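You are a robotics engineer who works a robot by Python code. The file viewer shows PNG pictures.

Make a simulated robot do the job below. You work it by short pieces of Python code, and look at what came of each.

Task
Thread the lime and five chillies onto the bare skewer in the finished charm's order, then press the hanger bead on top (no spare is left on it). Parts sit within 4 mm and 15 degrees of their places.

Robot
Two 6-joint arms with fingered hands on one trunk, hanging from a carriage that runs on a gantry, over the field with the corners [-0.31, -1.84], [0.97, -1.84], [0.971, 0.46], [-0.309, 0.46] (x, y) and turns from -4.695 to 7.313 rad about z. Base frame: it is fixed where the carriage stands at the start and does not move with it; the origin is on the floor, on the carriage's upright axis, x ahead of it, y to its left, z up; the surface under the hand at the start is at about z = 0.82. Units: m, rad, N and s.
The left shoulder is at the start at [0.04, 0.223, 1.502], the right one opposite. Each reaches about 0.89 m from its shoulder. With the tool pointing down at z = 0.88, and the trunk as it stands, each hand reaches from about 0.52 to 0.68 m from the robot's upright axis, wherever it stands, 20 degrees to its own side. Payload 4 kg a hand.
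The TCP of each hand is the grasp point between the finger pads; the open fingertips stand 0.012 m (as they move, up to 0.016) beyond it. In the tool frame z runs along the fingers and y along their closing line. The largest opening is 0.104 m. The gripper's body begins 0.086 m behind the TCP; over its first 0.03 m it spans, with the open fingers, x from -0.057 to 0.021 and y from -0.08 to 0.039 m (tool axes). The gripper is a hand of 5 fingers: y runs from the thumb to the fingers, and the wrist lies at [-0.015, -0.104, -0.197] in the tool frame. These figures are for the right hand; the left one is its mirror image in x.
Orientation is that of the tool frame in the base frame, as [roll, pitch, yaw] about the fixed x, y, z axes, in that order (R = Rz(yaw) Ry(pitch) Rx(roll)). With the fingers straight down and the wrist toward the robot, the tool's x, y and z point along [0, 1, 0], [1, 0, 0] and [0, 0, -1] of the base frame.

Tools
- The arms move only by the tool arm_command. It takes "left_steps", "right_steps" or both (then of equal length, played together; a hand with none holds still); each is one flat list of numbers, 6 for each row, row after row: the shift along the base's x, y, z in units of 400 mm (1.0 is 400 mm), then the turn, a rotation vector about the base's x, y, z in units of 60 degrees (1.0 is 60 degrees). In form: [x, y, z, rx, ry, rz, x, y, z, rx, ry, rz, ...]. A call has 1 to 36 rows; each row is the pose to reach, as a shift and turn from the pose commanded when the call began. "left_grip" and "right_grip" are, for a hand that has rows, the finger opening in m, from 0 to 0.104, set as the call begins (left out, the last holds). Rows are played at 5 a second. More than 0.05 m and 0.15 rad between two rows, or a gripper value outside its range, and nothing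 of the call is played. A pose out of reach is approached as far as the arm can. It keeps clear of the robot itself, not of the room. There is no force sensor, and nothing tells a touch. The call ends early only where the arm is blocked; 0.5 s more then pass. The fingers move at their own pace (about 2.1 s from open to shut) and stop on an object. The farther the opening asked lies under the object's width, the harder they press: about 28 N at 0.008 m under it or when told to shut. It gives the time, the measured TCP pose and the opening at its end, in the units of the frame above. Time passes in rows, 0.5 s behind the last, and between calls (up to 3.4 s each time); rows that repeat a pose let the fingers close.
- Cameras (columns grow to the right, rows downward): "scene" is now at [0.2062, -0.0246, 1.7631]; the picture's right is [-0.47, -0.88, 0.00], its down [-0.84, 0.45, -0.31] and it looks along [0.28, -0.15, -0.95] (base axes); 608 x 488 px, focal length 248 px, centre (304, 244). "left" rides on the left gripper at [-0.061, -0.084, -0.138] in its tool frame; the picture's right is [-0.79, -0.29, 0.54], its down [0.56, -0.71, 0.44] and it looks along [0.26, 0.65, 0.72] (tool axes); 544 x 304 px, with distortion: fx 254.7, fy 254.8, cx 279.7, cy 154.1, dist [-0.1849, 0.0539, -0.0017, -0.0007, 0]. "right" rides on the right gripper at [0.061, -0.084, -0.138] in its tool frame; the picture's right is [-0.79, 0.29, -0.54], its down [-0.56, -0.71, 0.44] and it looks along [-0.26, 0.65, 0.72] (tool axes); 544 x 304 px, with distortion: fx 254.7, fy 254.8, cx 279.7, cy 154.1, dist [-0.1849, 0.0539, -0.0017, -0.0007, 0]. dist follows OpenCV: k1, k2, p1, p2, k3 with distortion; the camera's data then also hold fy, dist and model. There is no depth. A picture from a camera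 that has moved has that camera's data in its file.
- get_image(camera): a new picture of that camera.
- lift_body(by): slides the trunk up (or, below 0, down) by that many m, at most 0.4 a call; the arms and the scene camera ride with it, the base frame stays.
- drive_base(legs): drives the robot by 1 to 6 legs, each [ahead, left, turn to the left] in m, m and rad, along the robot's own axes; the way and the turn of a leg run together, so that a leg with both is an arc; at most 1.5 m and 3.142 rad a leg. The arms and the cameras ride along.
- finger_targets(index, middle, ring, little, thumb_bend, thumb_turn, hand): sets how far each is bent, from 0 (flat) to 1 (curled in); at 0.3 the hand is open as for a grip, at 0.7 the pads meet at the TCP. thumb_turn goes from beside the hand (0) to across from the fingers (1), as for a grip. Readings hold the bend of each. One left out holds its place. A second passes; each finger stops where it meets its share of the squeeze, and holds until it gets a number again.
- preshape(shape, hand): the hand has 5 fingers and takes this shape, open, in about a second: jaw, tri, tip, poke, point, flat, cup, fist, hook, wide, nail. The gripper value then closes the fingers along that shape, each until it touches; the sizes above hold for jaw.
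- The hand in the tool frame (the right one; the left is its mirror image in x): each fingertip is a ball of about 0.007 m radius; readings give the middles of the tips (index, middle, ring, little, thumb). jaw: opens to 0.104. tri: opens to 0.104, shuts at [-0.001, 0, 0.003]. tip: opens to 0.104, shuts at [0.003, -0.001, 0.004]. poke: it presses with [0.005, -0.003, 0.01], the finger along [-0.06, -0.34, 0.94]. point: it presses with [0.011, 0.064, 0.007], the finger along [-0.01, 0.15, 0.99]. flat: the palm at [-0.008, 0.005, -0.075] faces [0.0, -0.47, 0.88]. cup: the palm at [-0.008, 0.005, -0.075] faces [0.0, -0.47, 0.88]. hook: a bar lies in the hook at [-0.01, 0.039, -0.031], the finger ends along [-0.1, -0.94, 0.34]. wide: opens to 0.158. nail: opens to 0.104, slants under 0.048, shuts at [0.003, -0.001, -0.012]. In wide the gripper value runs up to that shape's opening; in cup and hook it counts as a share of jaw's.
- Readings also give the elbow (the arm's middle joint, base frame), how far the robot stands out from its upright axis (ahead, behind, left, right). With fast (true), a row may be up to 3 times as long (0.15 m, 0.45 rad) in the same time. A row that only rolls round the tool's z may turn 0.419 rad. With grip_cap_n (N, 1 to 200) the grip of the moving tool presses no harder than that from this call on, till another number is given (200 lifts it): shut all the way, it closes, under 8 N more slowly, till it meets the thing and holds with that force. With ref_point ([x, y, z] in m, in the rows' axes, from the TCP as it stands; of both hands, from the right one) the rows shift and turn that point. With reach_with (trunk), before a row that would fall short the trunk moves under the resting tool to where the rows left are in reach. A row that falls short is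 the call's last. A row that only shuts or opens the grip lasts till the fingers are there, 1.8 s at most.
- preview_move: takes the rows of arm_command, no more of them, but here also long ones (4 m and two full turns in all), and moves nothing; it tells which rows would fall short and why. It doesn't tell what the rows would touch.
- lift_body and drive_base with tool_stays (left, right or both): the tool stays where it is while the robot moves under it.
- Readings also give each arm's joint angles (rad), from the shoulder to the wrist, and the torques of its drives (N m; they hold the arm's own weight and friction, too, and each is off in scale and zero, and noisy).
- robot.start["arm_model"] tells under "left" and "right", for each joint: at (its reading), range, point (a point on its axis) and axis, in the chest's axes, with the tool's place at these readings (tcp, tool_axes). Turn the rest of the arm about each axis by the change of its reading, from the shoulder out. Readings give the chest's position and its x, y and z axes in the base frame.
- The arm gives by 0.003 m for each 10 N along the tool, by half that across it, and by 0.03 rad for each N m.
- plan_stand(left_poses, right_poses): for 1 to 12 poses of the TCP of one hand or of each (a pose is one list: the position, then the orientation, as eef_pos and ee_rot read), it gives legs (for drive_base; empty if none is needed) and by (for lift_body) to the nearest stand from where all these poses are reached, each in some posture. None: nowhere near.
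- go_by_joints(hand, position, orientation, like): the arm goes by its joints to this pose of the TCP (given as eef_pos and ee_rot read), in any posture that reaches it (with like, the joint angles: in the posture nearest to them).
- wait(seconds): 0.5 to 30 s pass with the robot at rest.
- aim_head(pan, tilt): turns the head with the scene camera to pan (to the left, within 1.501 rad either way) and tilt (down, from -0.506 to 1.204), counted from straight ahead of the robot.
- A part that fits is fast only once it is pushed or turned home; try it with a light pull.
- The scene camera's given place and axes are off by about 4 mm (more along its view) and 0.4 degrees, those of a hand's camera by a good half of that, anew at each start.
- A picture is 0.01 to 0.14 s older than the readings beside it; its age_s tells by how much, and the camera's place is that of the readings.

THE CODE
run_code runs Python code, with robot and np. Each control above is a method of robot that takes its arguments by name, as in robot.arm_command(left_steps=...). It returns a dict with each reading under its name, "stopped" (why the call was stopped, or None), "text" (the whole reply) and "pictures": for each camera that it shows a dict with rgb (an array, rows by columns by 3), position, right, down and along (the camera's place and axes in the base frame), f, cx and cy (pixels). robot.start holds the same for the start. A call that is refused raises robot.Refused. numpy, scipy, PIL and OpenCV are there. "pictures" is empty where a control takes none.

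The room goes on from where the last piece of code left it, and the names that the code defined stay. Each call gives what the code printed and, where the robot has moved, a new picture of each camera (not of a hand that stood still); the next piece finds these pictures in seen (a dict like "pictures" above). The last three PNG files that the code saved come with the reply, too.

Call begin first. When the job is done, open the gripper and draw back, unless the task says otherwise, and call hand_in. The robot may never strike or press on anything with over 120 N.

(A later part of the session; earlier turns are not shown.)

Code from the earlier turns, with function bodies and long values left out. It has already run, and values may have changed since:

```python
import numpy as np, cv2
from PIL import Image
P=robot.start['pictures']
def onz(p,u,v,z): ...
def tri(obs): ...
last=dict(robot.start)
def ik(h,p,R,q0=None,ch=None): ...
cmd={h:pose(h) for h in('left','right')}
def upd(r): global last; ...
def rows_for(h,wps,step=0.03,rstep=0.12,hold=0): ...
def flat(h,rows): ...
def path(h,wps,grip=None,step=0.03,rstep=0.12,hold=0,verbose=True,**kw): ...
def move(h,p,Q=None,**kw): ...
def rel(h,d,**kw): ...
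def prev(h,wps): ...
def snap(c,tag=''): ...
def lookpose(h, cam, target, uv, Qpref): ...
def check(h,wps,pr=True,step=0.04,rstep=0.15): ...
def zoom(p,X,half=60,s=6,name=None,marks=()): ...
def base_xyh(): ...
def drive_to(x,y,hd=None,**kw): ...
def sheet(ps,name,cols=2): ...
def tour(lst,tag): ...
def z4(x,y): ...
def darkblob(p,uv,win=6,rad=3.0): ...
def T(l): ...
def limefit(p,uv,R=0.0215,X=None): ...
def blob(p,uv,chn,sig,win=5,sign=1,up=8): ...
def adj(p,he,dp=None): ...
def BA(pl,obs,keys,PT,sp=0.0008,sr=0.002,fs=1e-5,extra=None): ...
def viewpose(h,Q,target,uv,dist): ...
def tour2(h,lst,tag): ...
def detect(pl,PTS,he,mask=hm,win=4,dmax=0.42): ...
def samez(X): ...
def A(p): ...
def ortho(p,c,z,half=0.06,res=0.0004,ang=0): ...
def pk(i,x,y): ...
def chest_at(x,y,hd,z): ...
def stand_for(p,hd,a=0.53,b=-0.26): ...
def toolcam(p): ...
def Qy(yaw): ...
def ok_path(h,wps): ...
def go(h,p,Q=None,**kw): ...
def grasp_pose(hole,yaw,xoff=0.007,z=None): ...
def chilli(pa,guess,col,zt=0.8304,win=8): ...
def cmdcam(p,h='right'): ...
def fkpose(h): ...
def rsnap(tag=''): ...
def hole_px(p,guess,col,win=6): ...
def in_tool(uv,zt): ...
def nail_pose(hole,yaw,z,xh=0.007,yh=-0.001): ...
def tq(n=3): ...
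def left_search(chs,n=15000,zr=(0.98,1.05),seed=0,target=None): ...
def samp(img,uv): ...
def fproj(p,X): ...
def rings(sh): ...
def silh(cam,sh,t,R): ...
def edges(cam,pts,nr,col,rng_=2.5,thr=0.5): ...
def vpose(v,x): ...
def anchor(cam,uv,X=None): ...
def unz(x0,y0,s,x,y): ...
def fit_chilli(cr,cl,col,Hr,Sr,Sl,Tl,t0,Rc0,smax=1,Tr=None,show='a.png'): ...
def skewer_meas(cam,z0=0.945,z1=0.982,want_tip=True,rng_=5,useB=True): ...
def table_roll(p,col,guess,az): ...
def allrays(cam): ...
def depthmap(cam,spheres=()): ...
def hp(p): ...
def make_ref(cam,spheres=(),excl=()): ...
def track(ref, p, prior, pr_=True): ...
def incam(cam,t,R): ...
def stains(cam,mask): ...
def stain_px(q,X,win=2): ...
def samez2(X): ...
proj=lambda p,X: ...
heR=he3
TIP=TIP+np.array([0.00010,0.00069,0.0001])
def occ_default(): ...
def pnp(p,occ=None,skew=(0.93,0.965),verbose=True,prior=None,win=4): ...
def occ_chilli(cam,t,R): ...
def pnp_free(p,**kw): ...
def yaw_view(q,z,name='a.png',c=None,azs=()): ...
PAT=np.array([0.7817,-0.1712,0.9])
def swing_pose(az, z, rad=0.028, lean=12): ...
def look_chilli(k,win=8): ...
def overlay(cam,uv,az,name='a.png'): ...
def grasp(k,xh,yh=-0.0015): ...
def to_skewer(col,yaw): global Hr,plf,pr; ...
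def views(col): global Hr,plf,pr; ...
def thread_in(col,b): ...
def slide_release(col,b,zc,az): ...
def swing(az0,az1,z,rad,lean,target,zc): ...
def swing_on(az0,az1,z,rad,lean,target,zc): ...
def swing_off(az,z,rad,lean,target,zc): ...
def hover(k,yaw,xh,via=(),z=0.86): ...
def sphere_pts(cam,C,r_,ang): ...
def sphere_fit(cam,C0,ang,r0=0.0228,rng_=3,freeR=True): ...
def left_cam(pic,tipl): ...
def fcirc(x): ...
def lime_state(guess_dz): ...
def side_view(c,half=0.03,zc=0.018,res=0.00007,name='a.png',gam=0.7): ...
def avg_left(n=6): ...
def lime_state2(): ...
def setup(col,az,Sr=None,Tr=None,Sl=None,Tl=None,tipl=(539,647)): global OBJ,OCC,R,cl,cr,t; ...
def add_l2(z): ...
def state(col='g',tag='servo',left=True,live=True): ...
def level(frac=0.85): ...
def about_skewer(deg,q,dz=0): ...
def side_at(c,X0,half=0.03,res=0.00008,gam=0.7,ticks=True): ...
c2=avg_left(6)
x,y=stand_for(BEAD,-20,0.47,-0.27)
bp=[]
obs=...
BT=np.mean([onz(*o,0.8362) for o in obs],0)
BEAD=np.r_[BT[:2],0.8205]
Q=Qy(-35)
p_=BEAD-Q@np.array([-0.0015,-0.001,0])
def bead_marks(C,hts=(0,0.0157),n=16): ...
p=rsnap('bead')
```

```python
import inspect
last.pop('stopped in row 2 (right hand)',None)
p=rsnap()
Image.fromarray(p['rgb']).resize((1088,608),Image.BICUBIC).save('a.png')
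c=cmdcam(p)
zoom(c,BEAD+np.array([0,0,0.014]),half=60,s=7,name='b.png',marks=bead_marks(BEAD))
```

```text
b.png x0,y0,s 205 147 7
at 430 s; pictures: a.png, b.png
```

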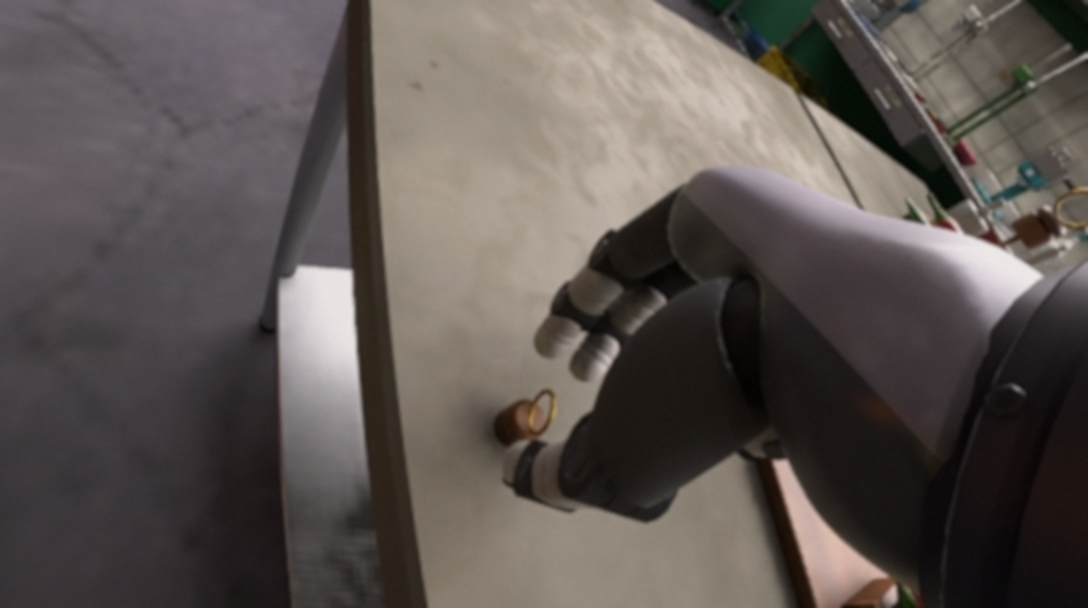

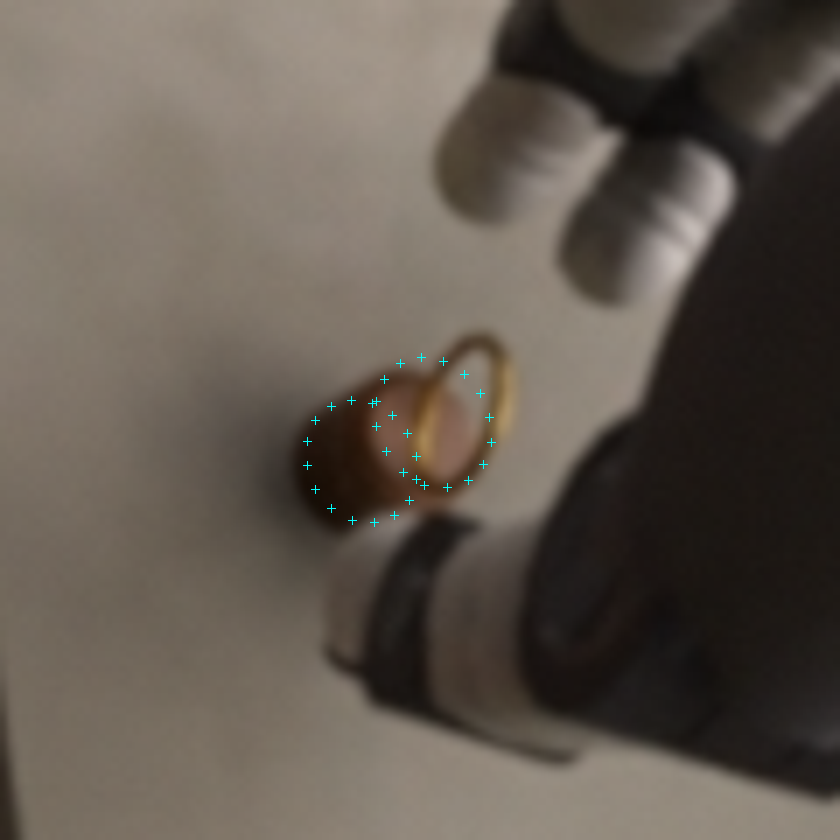

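```python
Qb=cmd['right'][1]
uvb=np.array(fproj(cmdcam(p),BEAD))+np.array([-2,1.5])
P['right']=p
print('bead in tool',in_tool(uvb,0.031))
r=go('right',np.array([0.7572,0.0213,0.840]),Qb,step=0.005,hold=1)
print(r['right_eef_pos'],r['right_joint torques'])
r=go('right',np.array([0.7568,0.0215,0.8335]),Qb,step=0.003,hold=2)
print(r['right_eef_pos'],r['right_ee_rot'],r['right_joint torques'],r['right_fingertips'])
p=rsnap()
c=cmdcam(p)
zoom(c,BEAD+np.array([0,0,0.014]),half=60,s=7,name='b.png',marks=bead_marks(BEAD))
```

```text
bead in tool [-0.001  -0.0022  0.031 ]
right at [0.7581 0.022  0.8401] err mm [0.9 0.7 0.1] rot err deg [-0.26 -0.07 -0.05] w 0.0323
[0.7581, 0.022, 0.8401] [8.75, -0.52, -0.16, 7.65, -1.14, 0.6, 0.05]
right at [0.758  0.0226 0.8343] err mm [1.2 1.1 0.8] rot err deg [-0.26 -0.07 -0.05] w 0.0323
[0.758, 0.0226, 0.8343] [3.138, 0.003, 0.959] [8.72, -0.22, -0.27, 8.24, -1.07, 0.59, 0.04] [[0.0079, 0.0236, 0.0036], [-0.0101, 0.0239, 0.0039], [-0.0261, -0.0063, -0.0546], [-0.0421, -0.0102, -0.0629], [0.0, -0.0247, 0.0028]]
b.png x0,y0,s 218 140 7
at 432 s; pictures: scene, right, b.png
```

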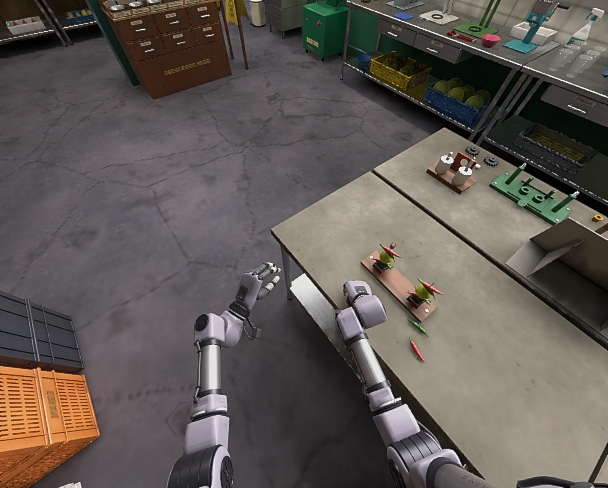

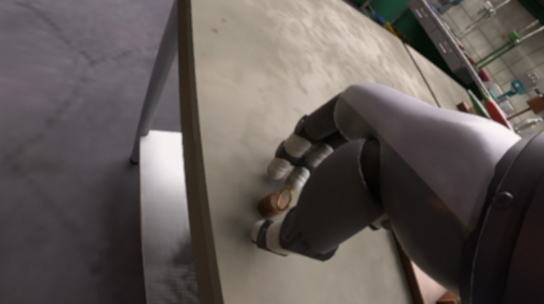

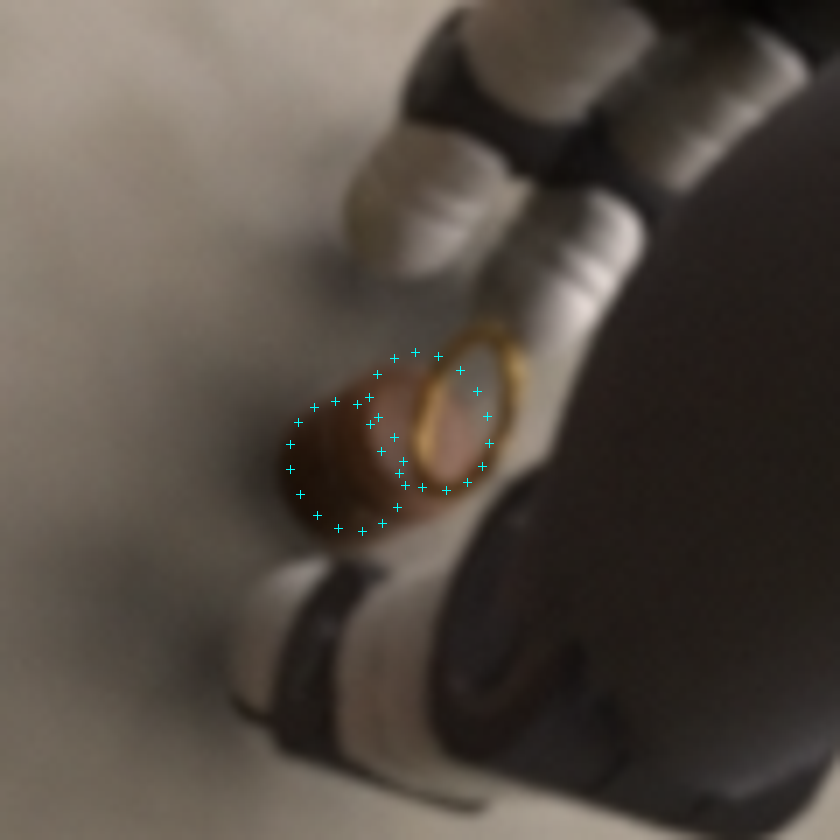

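```python
P['right']=p
uvb=np.array(fproj(cmdcam(p),BEAD))+np.array([-1.7,2.2])
bt=in_tool(uvb,0.0138);print('bead in tool',bt)
want=np.array([-0.001,0.0003])
d=Qb@np.r_[bt[:2]-want,0];print(d)
r=go('right',cmd['right'][0]+d+np.array([0,0,-0.0008]),Qb,step=0.003,hold=2,grip=0.024)
print(r['right_eef_pos'],r['right_ee_rot'],r['right_joint torques'],r['right_fingertips'])
p=rsnap()
c=cmdcam(p)
zoom(c,BEAD+np.array([0,0,0.014]),half=60,s=7,name='b.png',marks=bead_marks(BEAD))
```

```text
bead in tool [-0.0012 -0.0024  0.0138]
[-0.0023  0.0014  0.    ]
right at [0.7558 0.0234 0.833 ] err mm [1.3 0.5 0.3] rot err deg [-0.26 -0.07 -0.05] w 0.0233
[0.7558, 0.0234, 0.833] [3.138, 0.003, 0.959] [8.92, -0.65, -0.39, 8.06, -1.03, 0.56, 0.0] [[0.007, 0.0185, 0.0043], [-0.0102, 0.0176, 0.0042], [-0.0264, -0.0072, -0.0559], [-0.043, -0.0091, -0.0621], [-0.0001, -0.0173, 0.002]]
b.png x0,y0,s 219 137 7
at 433 s; pictures: scene, right, b.png
```

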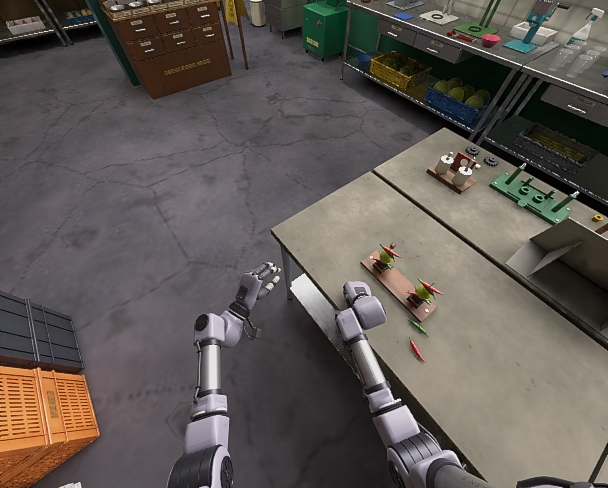

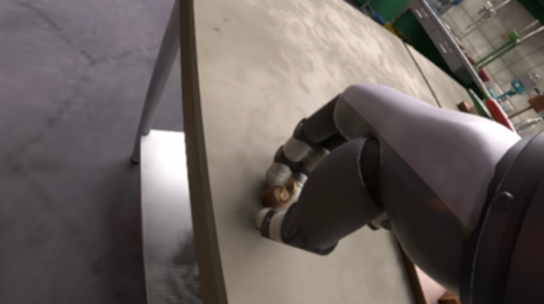

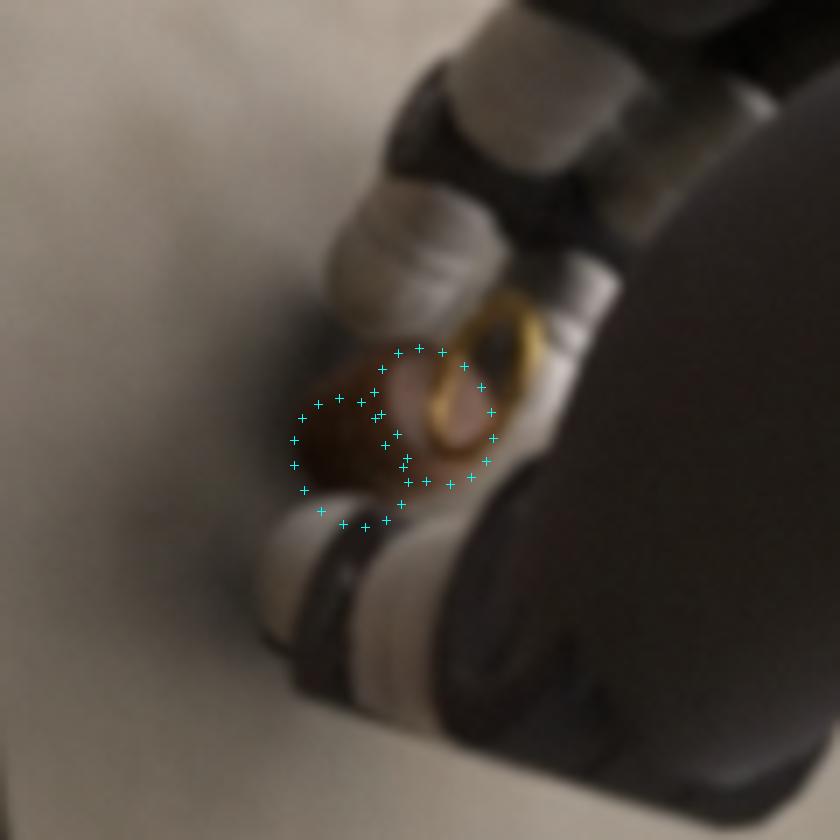

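```python
r=move('right',cmd['right'][0],Qb,hold=8,grip=0.0,grip_cap_n=6)
print(r['right_eef_pos'],r['right_ee_rot'],r['right_joint torques'],r['right_fingertips'],r['right_width'])
p=rsnap()
c=cmdcam(p)
zoom(c,BEAD+np.array([0,0,0.014]),half=60,s=7,name='b.png',marks=bead_marks(BEAD))
```

```text
right at [0.7558 0.0234 0.833 ] err mm [1.3 0.5 0.3] rot err deg [-0.26 -0.07 -0.05] w 0.008
[0.7558, 0.0234, 0.833] [3.138, 0.003, 0.959] [7.88, -0.41, -0.17, 7.92, -1.09, 0.56, 0.02] [[0.0063, 0.012, 0.0041], [-0.0099, 0.0091, 0.0044], [-0.0268, -0.0046, -0.0647], [-0.0428, -0.0082, -0.0695], [-0.0006, -0.0122, 0.0027]] 0.008
b.png x0,y0,s 219 137 7
at 436 s; pictures: scene, right, b.png
```

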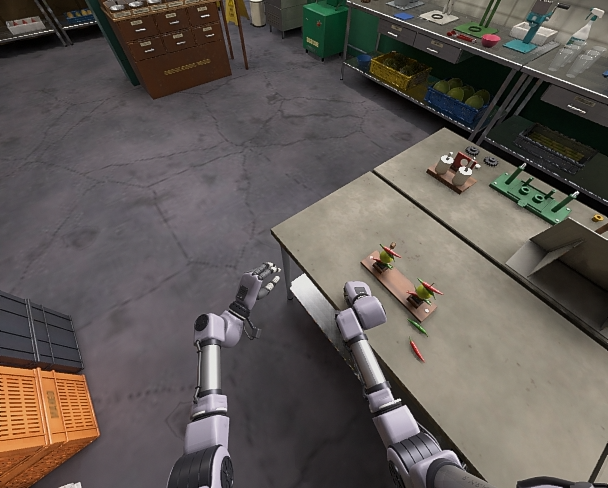

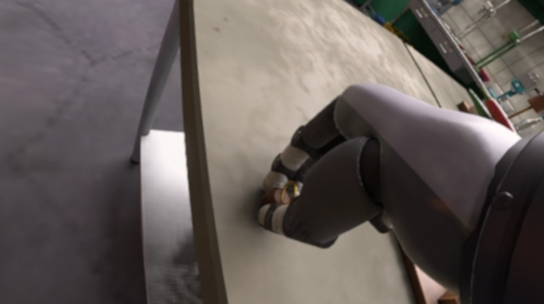

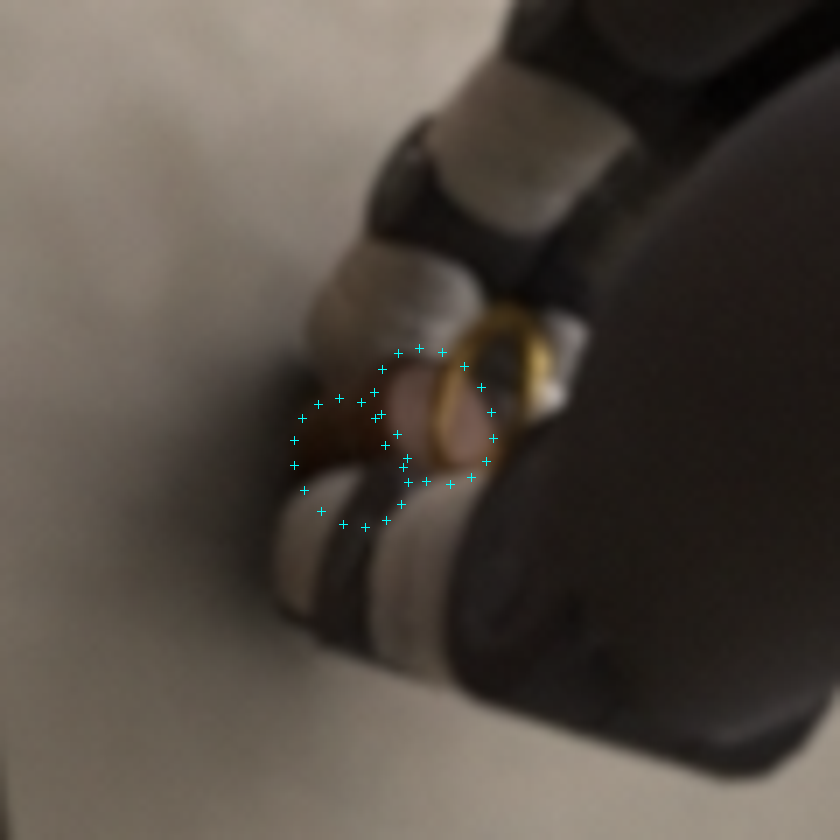

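```python
p_on=p
r=move('right',cmd['right'][0],Qb,hold=4,grip=0.0,grip_cap_n=12)
print(r['right_eef_pos'],r['right_joint torques'],r['right_fingertips'],r['right_width'])
p1=rsnap()
r=rel('right',[0,0,0.008],step=0.003,hold=2)
print(r['right_eef_pos'],r['right_joint torques'],r['right_fingertips'],r['right_width'])
p2=rsnap()
sheet([zoom(q,(279,195),half=36,s=7) for q in (p_on,p1,p2)],'b.png',cols=3)
```

```text
right at [0.7558 0.0234 0.833 ] err mm [1.3 0.5 0.3] rot err deg [-0.26 -0.07 -0.05] w 0.0068
[0.7558, 0.0234, 0.833] [8.24, -0.31, -0.37, 7.74, -1.1, 0.49, 0.02] [[0.0063, 0.012, 0.0041], [-0.0099, 0.0091, 0.0044], [-0.0274, -0.0039, -0.0652], [-0.0429, -0.0065, -0.0691], [-0.0006, -0.0122, 0.0027]] 0.0068
right at [0.7551 0.0227 0.8406] err mm [ 0.6 -0.2 -0.1] rot err deg [-0.26 -0.07 -0.05] w 0.0075
[0.7551, 0.0227, 0.8406] [8.52, -0.24, -0.08, 7.88, -1.04, 0.46, -0.02] [[0.0063, 0.012, 0.0041], [-0.0099, 0.0091, 0.0044], [-0.0274, -0.0039, -0.0652], [-0.0429, -0.0065, -0.0691], [-0.0017, -0.0121, 0.0026]] 0.0075
at 438 s; pictures: scene, right, b.png
```

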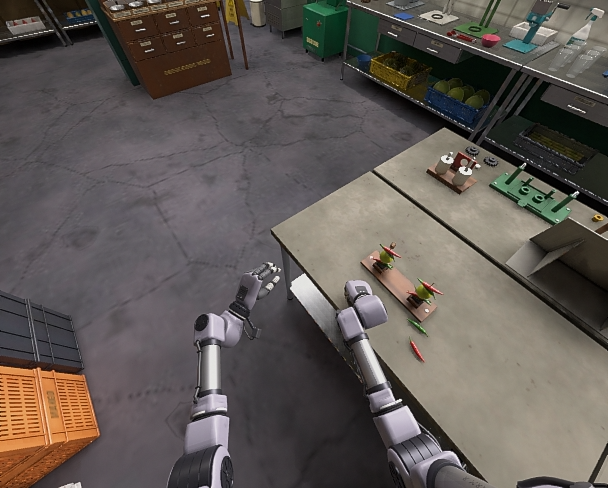

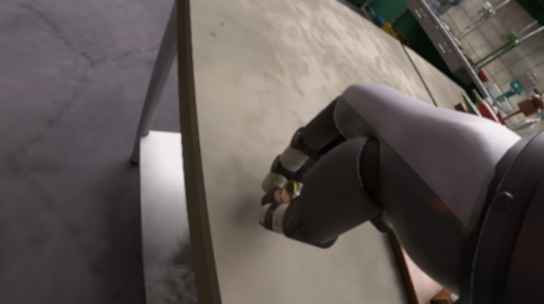

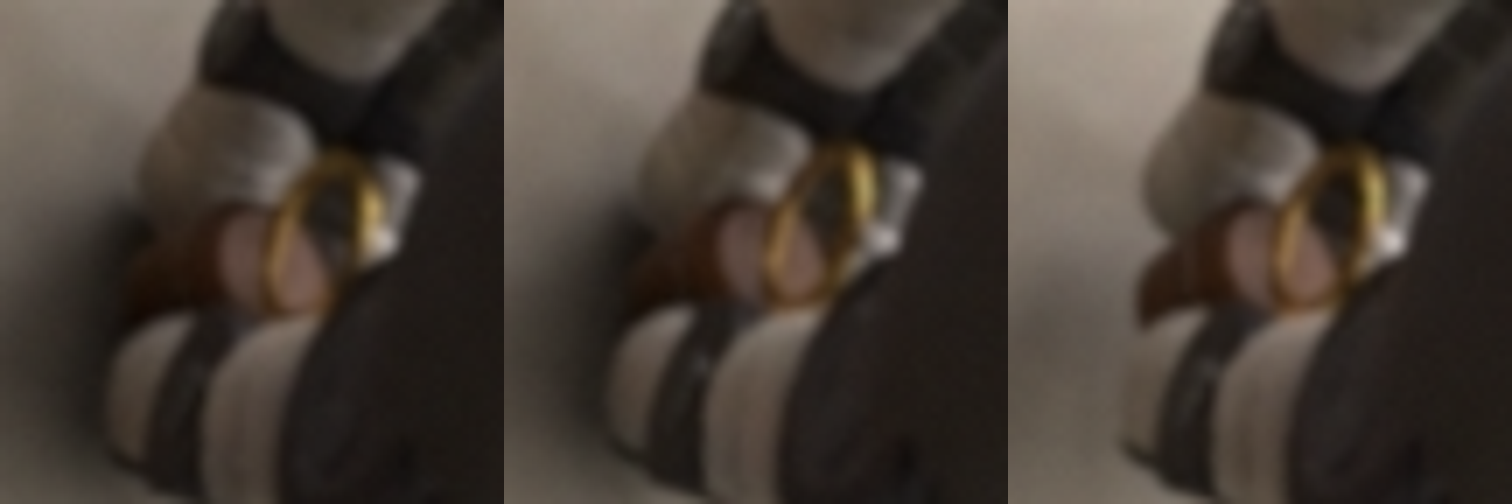

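```python
upd(robot.wait(seconds=4))
p3=rsnap();print(last['right_fingertips'],last['right_width'])
sheet([zoom(q,(279,195),half=36,s=7) for q in (p2,p3)],'b.png',cols=2)
print(base_xyh())
```

```text
[[0.0055, 0.0102, 0.0036], [-0.0099, 0.0091, 0.0044], [-0.0274, -0.0039, -0.0652], [-0.0429, -0.0065, -0.0691], [0.0001, -0.0122, 0.0023]] 0.007
(np.float64(0.4079), np.float64(0.4428), np.float64(-0.3535386090163025))
at 442 s; pictures: scene, b.png
```

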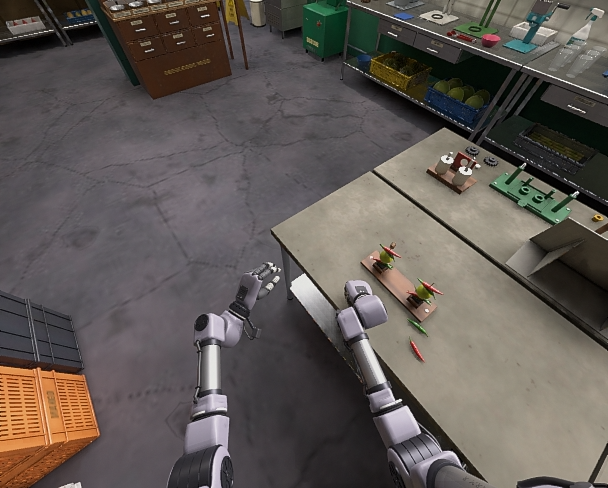

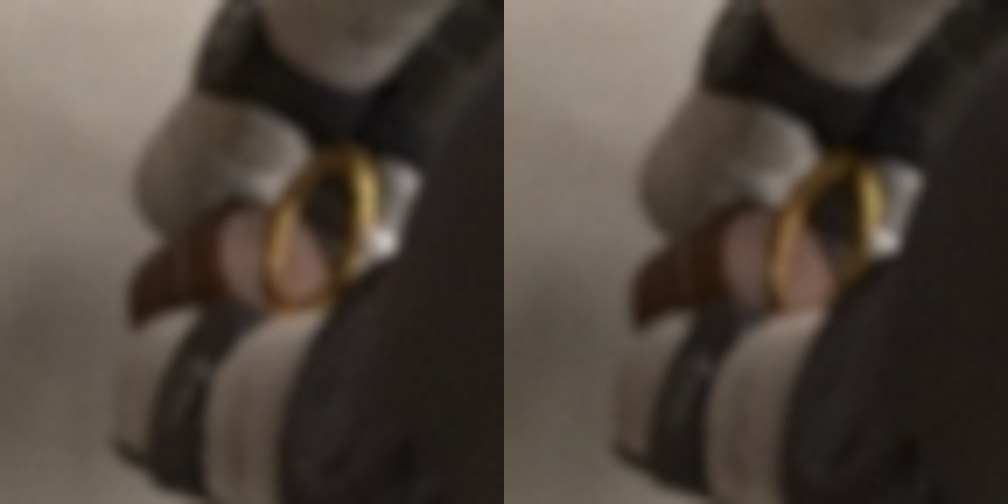

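```python
tgt=np.r_[cmd['right'][0][:2],1.06]
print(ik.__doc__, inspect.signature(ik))
r=go('right',tgt,Qb,step=0.025,hold=1)
print(r['right_joint angles'],r['right_fingertips'],r['right_width'],r['chest position'])
p4=rsnap()
sheet([zoom(q,(279,195),half=36,s=7) for q in (p3,p4)],'b.png',cols=2)
l=snap('left');Image.fromarray(l['rgb']).resize((1088,608),Image.BICUBIC).save('a.png')
```

```text
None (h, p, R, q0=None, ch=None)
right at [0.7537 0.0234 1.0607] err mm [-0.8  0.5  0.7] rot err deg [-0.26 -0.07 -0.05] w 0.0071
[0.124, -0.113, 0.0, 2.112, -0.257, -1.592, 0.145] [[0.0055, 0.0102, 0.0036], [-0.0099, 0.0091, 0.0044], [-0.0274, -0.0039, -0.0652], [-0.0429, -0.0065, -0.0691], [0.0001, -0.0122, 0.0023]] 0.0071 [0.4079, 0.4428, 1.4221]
at 445 s; pictures: scene, right, b.png, a.png
```

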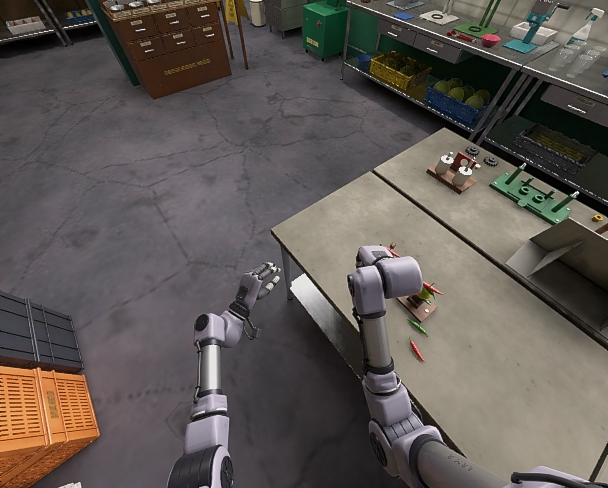

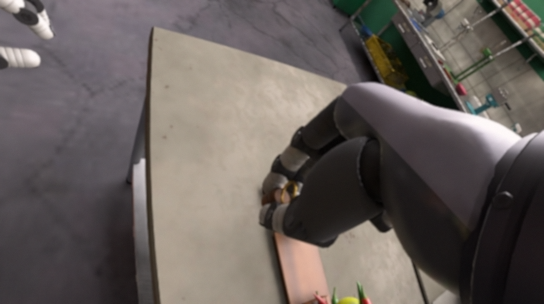

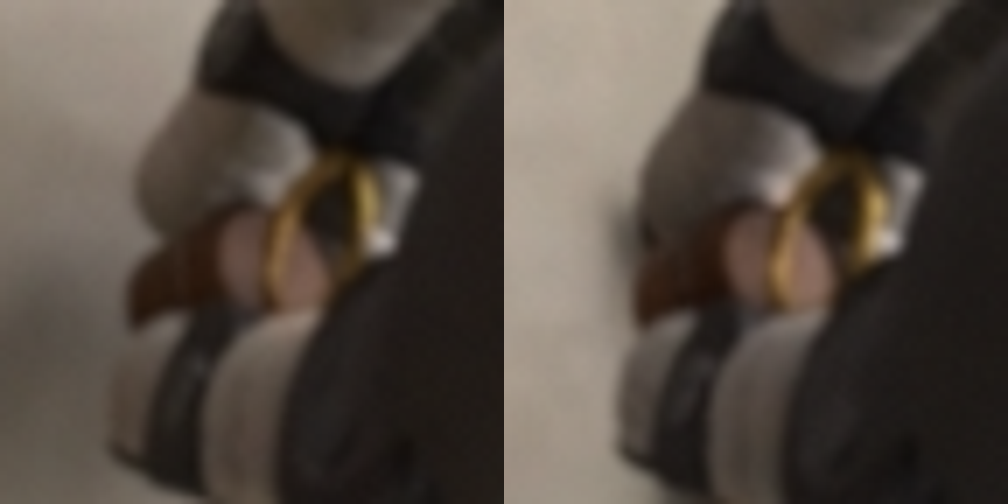

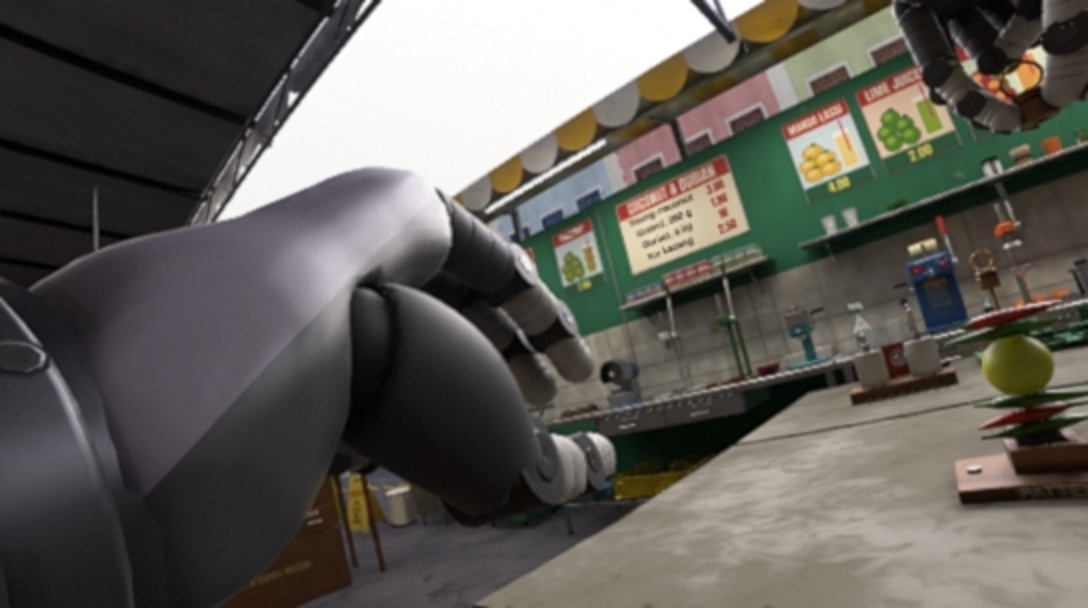

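```python
r=drive_to(0.400,0.432,-45)
print(r['right_fingertips'],r['right_width'])
p5=rsnap()
l=snap('left');Image.fromarray(l['rgb']).resize((1088,608),Image.BICUBIC).save('a.png')
print(fproj(l,TIP))
zoom(l,TIP,half=40,s=10,name='b.png',marks=[TIP])
Qp=Qy(-18.5)
print(ok_path('right',[(np.r_[TIP[:2],1.04],Qp),(np.r_[TIP[:2],0.985],Qp)]))
```

```text
base [ 0.4005  0.4329 -0.7898] L [ 0.7782 -0.0102  0.9754] R [ 0.537  -0.0931  1.0611]
[[0.0055, 0.0102, 0.0036], [-0.0099, 0.0091, 0.0044], [-0.0274, -0.0039, -0.0652], [-0.0429, -0.0065, -0.0691], [0.0001, -0.0122, 0.0023]] 0.0071
[440.2812 152.6562]
b.png x0,y0,s 400 113 10
True
at 447 s; pictures: scene, right, left, a.png, b.png
```

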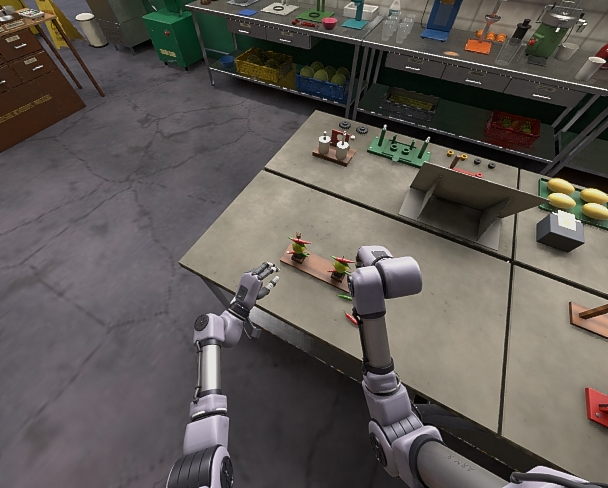

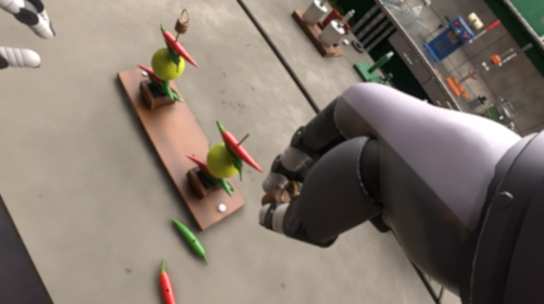

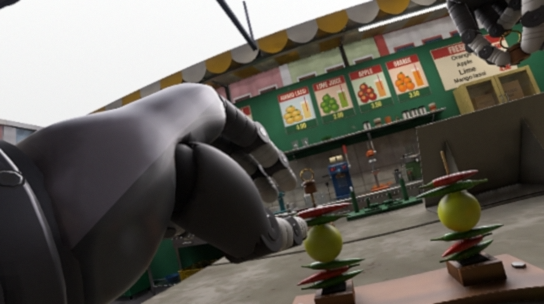

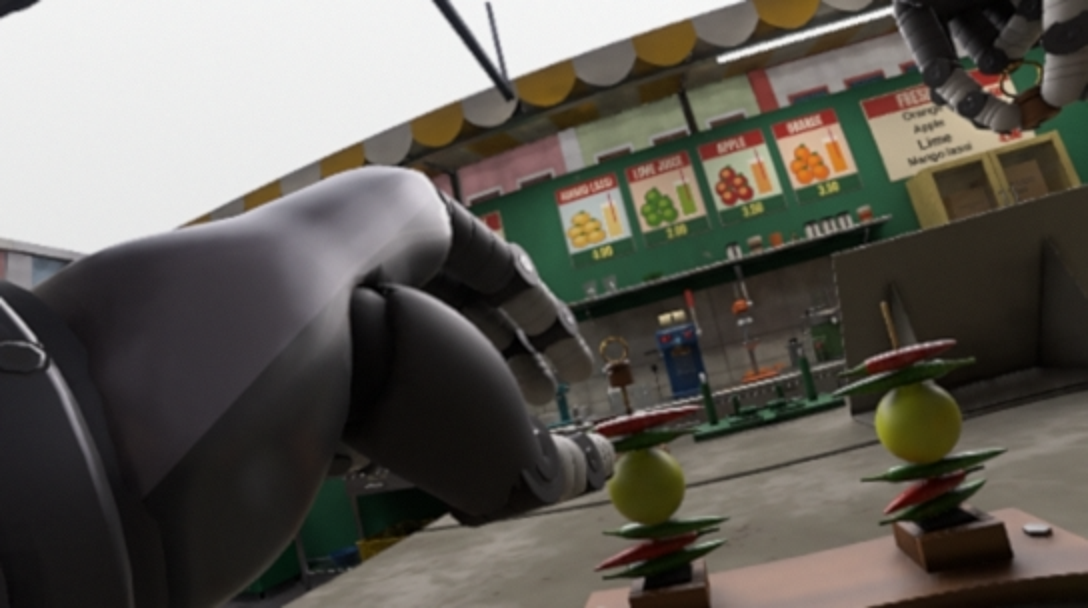

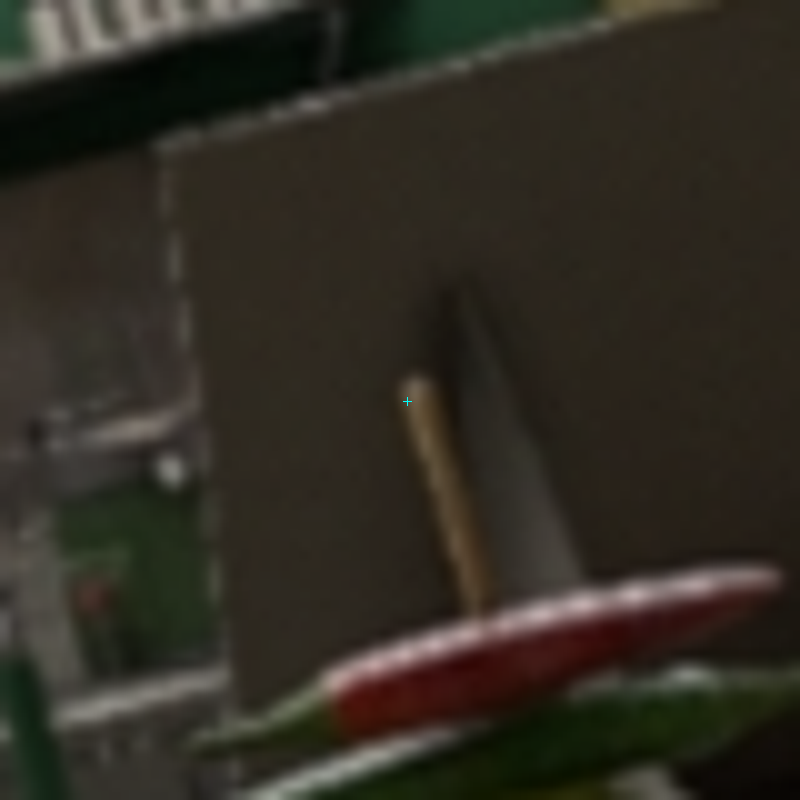

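```python
cl=anchor(l,(441.1,151.3))
print(cl['position'],np.degrees(np.arctan2(*(cl['position']-TIP)[[1,0]])))
r=go('right',np.r_[TIP[:2],1.05],Qp,step=0.02,hold=1)
r=go('right',np.r_[TIP[:2],1.014],Qp,step=0.01,hold=2)
print(r['right_joint angles'],r['right_joint torques'],r['right_fingertips'],r['right_width'])
p6=rsnap()
c=avg_left(6)
side_view(c,half=0.035,zc=0.015,res=0.00008,name='a.png')
zoom(cmdcam(p6),(268,203),half=45,s=9,name='b.png',marks=[TIP])
```

```text
[0.7359 0.1564 0.9786] 69.11344771918137
right at [ 0.6109 -0.1735  1.0499] err mm [ 0.1 -2.  -0.1] rot err deg [0.05 0.14 0.23] w 0.007
right at [ 0.6083 -0.1724  1.0148] err mm [-2.5 -0.9  0.8] rot err deg [-0.03  0.1   0.23] w 0.007
[0.375, 0.157, 0.0, 1.655, 0.433, -1.442, -0.41] [14.3, 2.17, 0.12, 7.46, -0.58, 0.63, 0.02] [[0.0055, 0.0102, 0.0036], [-0.0099, 0.0091, 0.0044], [-0.0274, -0.0039, -0.0652], [-0.0429, -0.0065, -0.0691], [0.0003, -0.0106, 0.003]] 0.007
b.png x0,y0,s 223 158 9
at 450 s; pictures: scene, right, a.png, b.png
```

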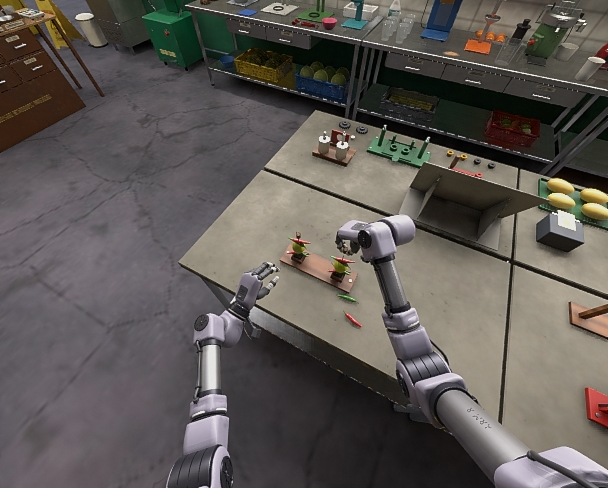

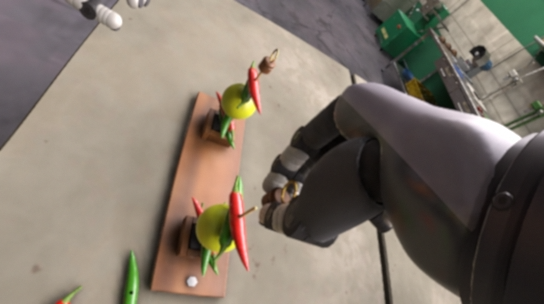

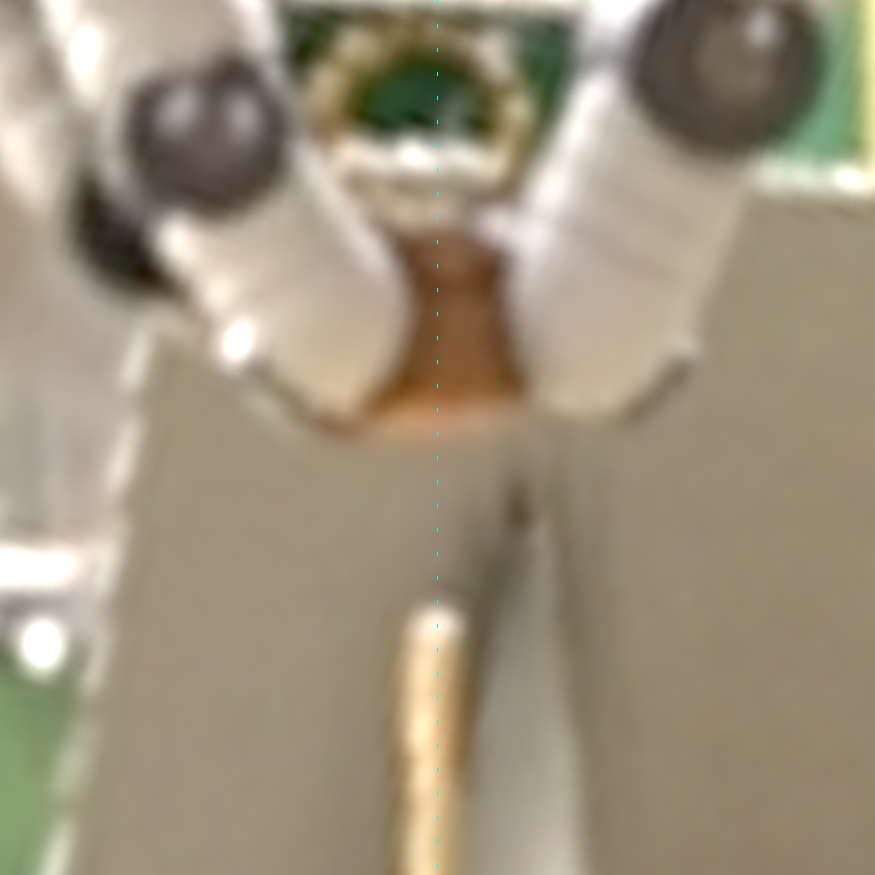

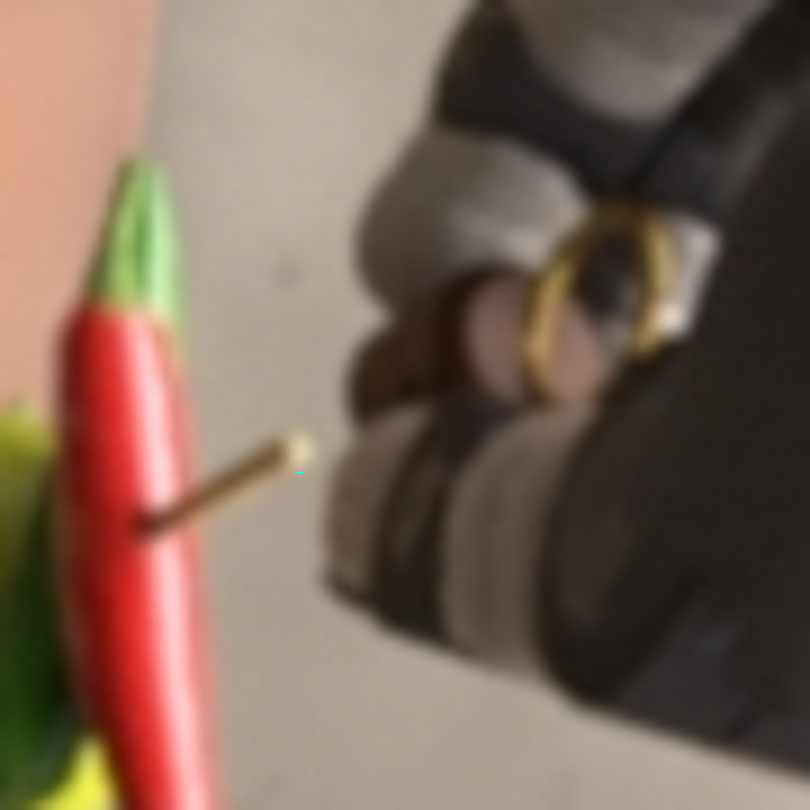

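```python
def avg_right(n=6):
    p=rsnap();p['rgb']=np.mean([p['rgb']]+[snap('right')['rgb'] for i in range(n-1)],0);return p
def zf(p,uv,half=24,s=18,gam=0.6,marks=(),name=None,hi=None):
    x0=int(round(uv[0]))-half;y0=int(round(uv[1]))-half
    a=p['rgb'][y0:y0+2*half,x0:x0+2*half].astype(np.float32)
    a=cv2.resize(a,None,fx=s,fy=s,interpolation=cv2.INTER_CUBIC)
    a=(255*np.clip(a/(hi or np.percentile(a,99)),0,1)**gam).astype(np.uint8)
    for m in marks:
        uu,vv=fproj(p,np.array(m)) if len(m)==3 else m
        cv2.circle(a,(int(round((uu-x0+.5)*s-.5)),int(round((vv-y0+.5)*s-.5))),2,(0,255,255),-1)
    if name: Image.fromarray(a).save(name);print(name,x0,y0,s)
    return a
def bead_model(B,ax,ringaz=None,n=28,rt=0.0058):
    ax=np.array(ax,float);ax/=np.linalg.norm(ax);e1=np.cross(ax,[0,1,0]);e1/=np.linalg.norm(e1);e2=np.cross(ax,e1)
    A=np.linspace(0,2*np.pi,n,endpoint=False);C=np.cos(A)[:,None];S=np.sin(A)[:,None]
    m=list(B+ax*0.0008+0.007*(C*e1+S*e2))+list(B+ax*0.0157+rt*(C*e1+S*e2))+[B,B+ax*0.0157]
    if ringaz is not None:
        h=np.array([np.sin(np.radians(ringaz)),np.cos(np.radians(ringaz)),0]);h-=ax*(h@ax);h/=np.linalg.norm(h)
        m+=list(B+ax*0.0238+0.0082*(C*h+S*ax))
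    return m
pa=avg_right(8);tc=toolcam(pa)
zf(tc,(276,198),name='a.png')
zf(tc,(276,198),name='b.png',marks=bead_model(np.array([-0.0008,0.0003,0.0125]),[0,0,-1],15))
```

```text
a.png 252 174 18
b.png 252 174 18
at 450 s; pictures: a.png, b.png
```

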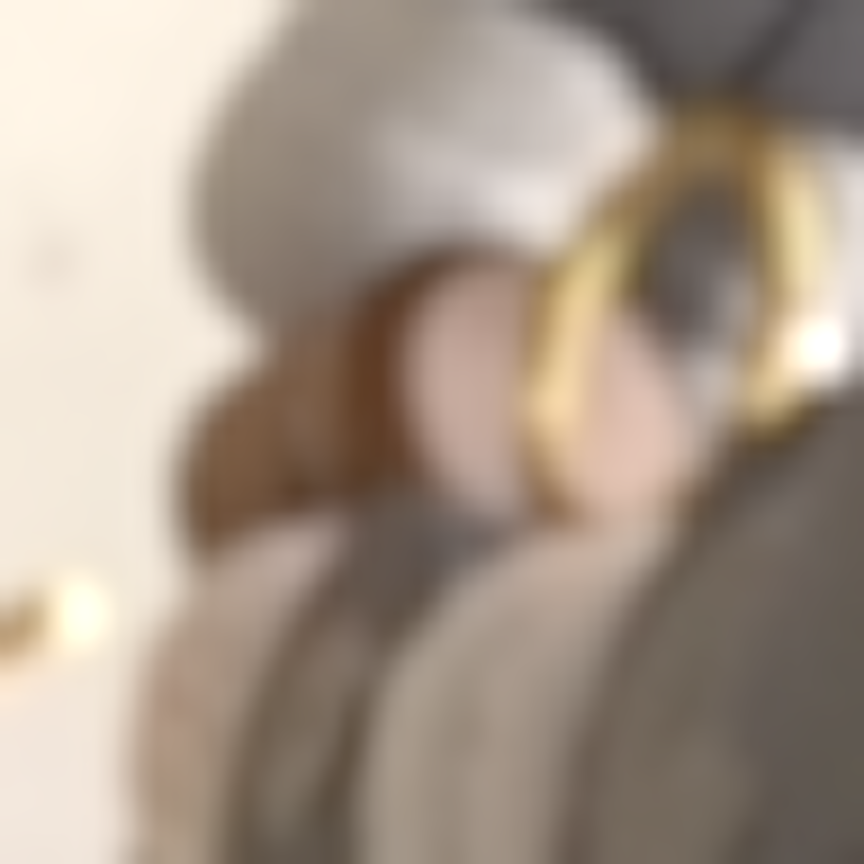

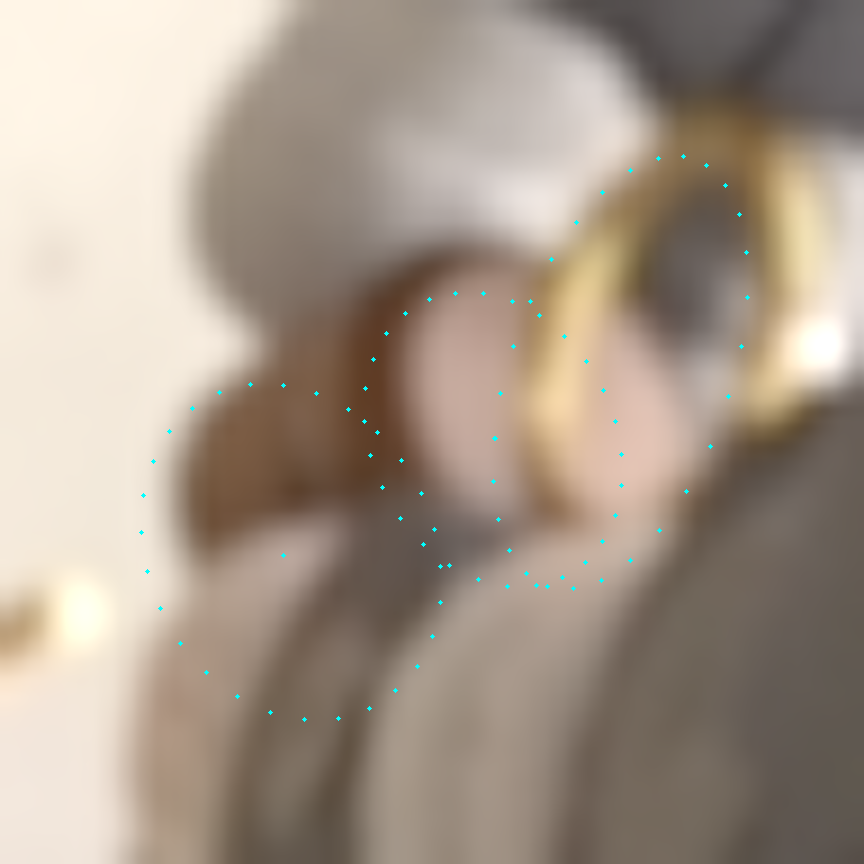

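```python
t0=toolcam(P['right'])
zf(t0,(275,203),name='a.png')
zf(t0,(275,203),name='b.png',marks=bead_model(np.array([-0.0012,-0.0024,0.0138]),[0,0,-1],18))
side_at(c,np.r_[PAT[:2],0.99],half=0.025,res=0.00006).shape
Image.fromarray(np.hstack([side_at(c,np.r_[PAT[:2],0.99],half=0.025,res=0.00007),side_at(c,np.r_[TIP[:2],1.015],half=0.025,res=0.00007)])).save('c.png')
```

```text
a.png 251 179 18
b.png 251 179 18
at 450 s; pictures: a.png, b.png, c.png
```

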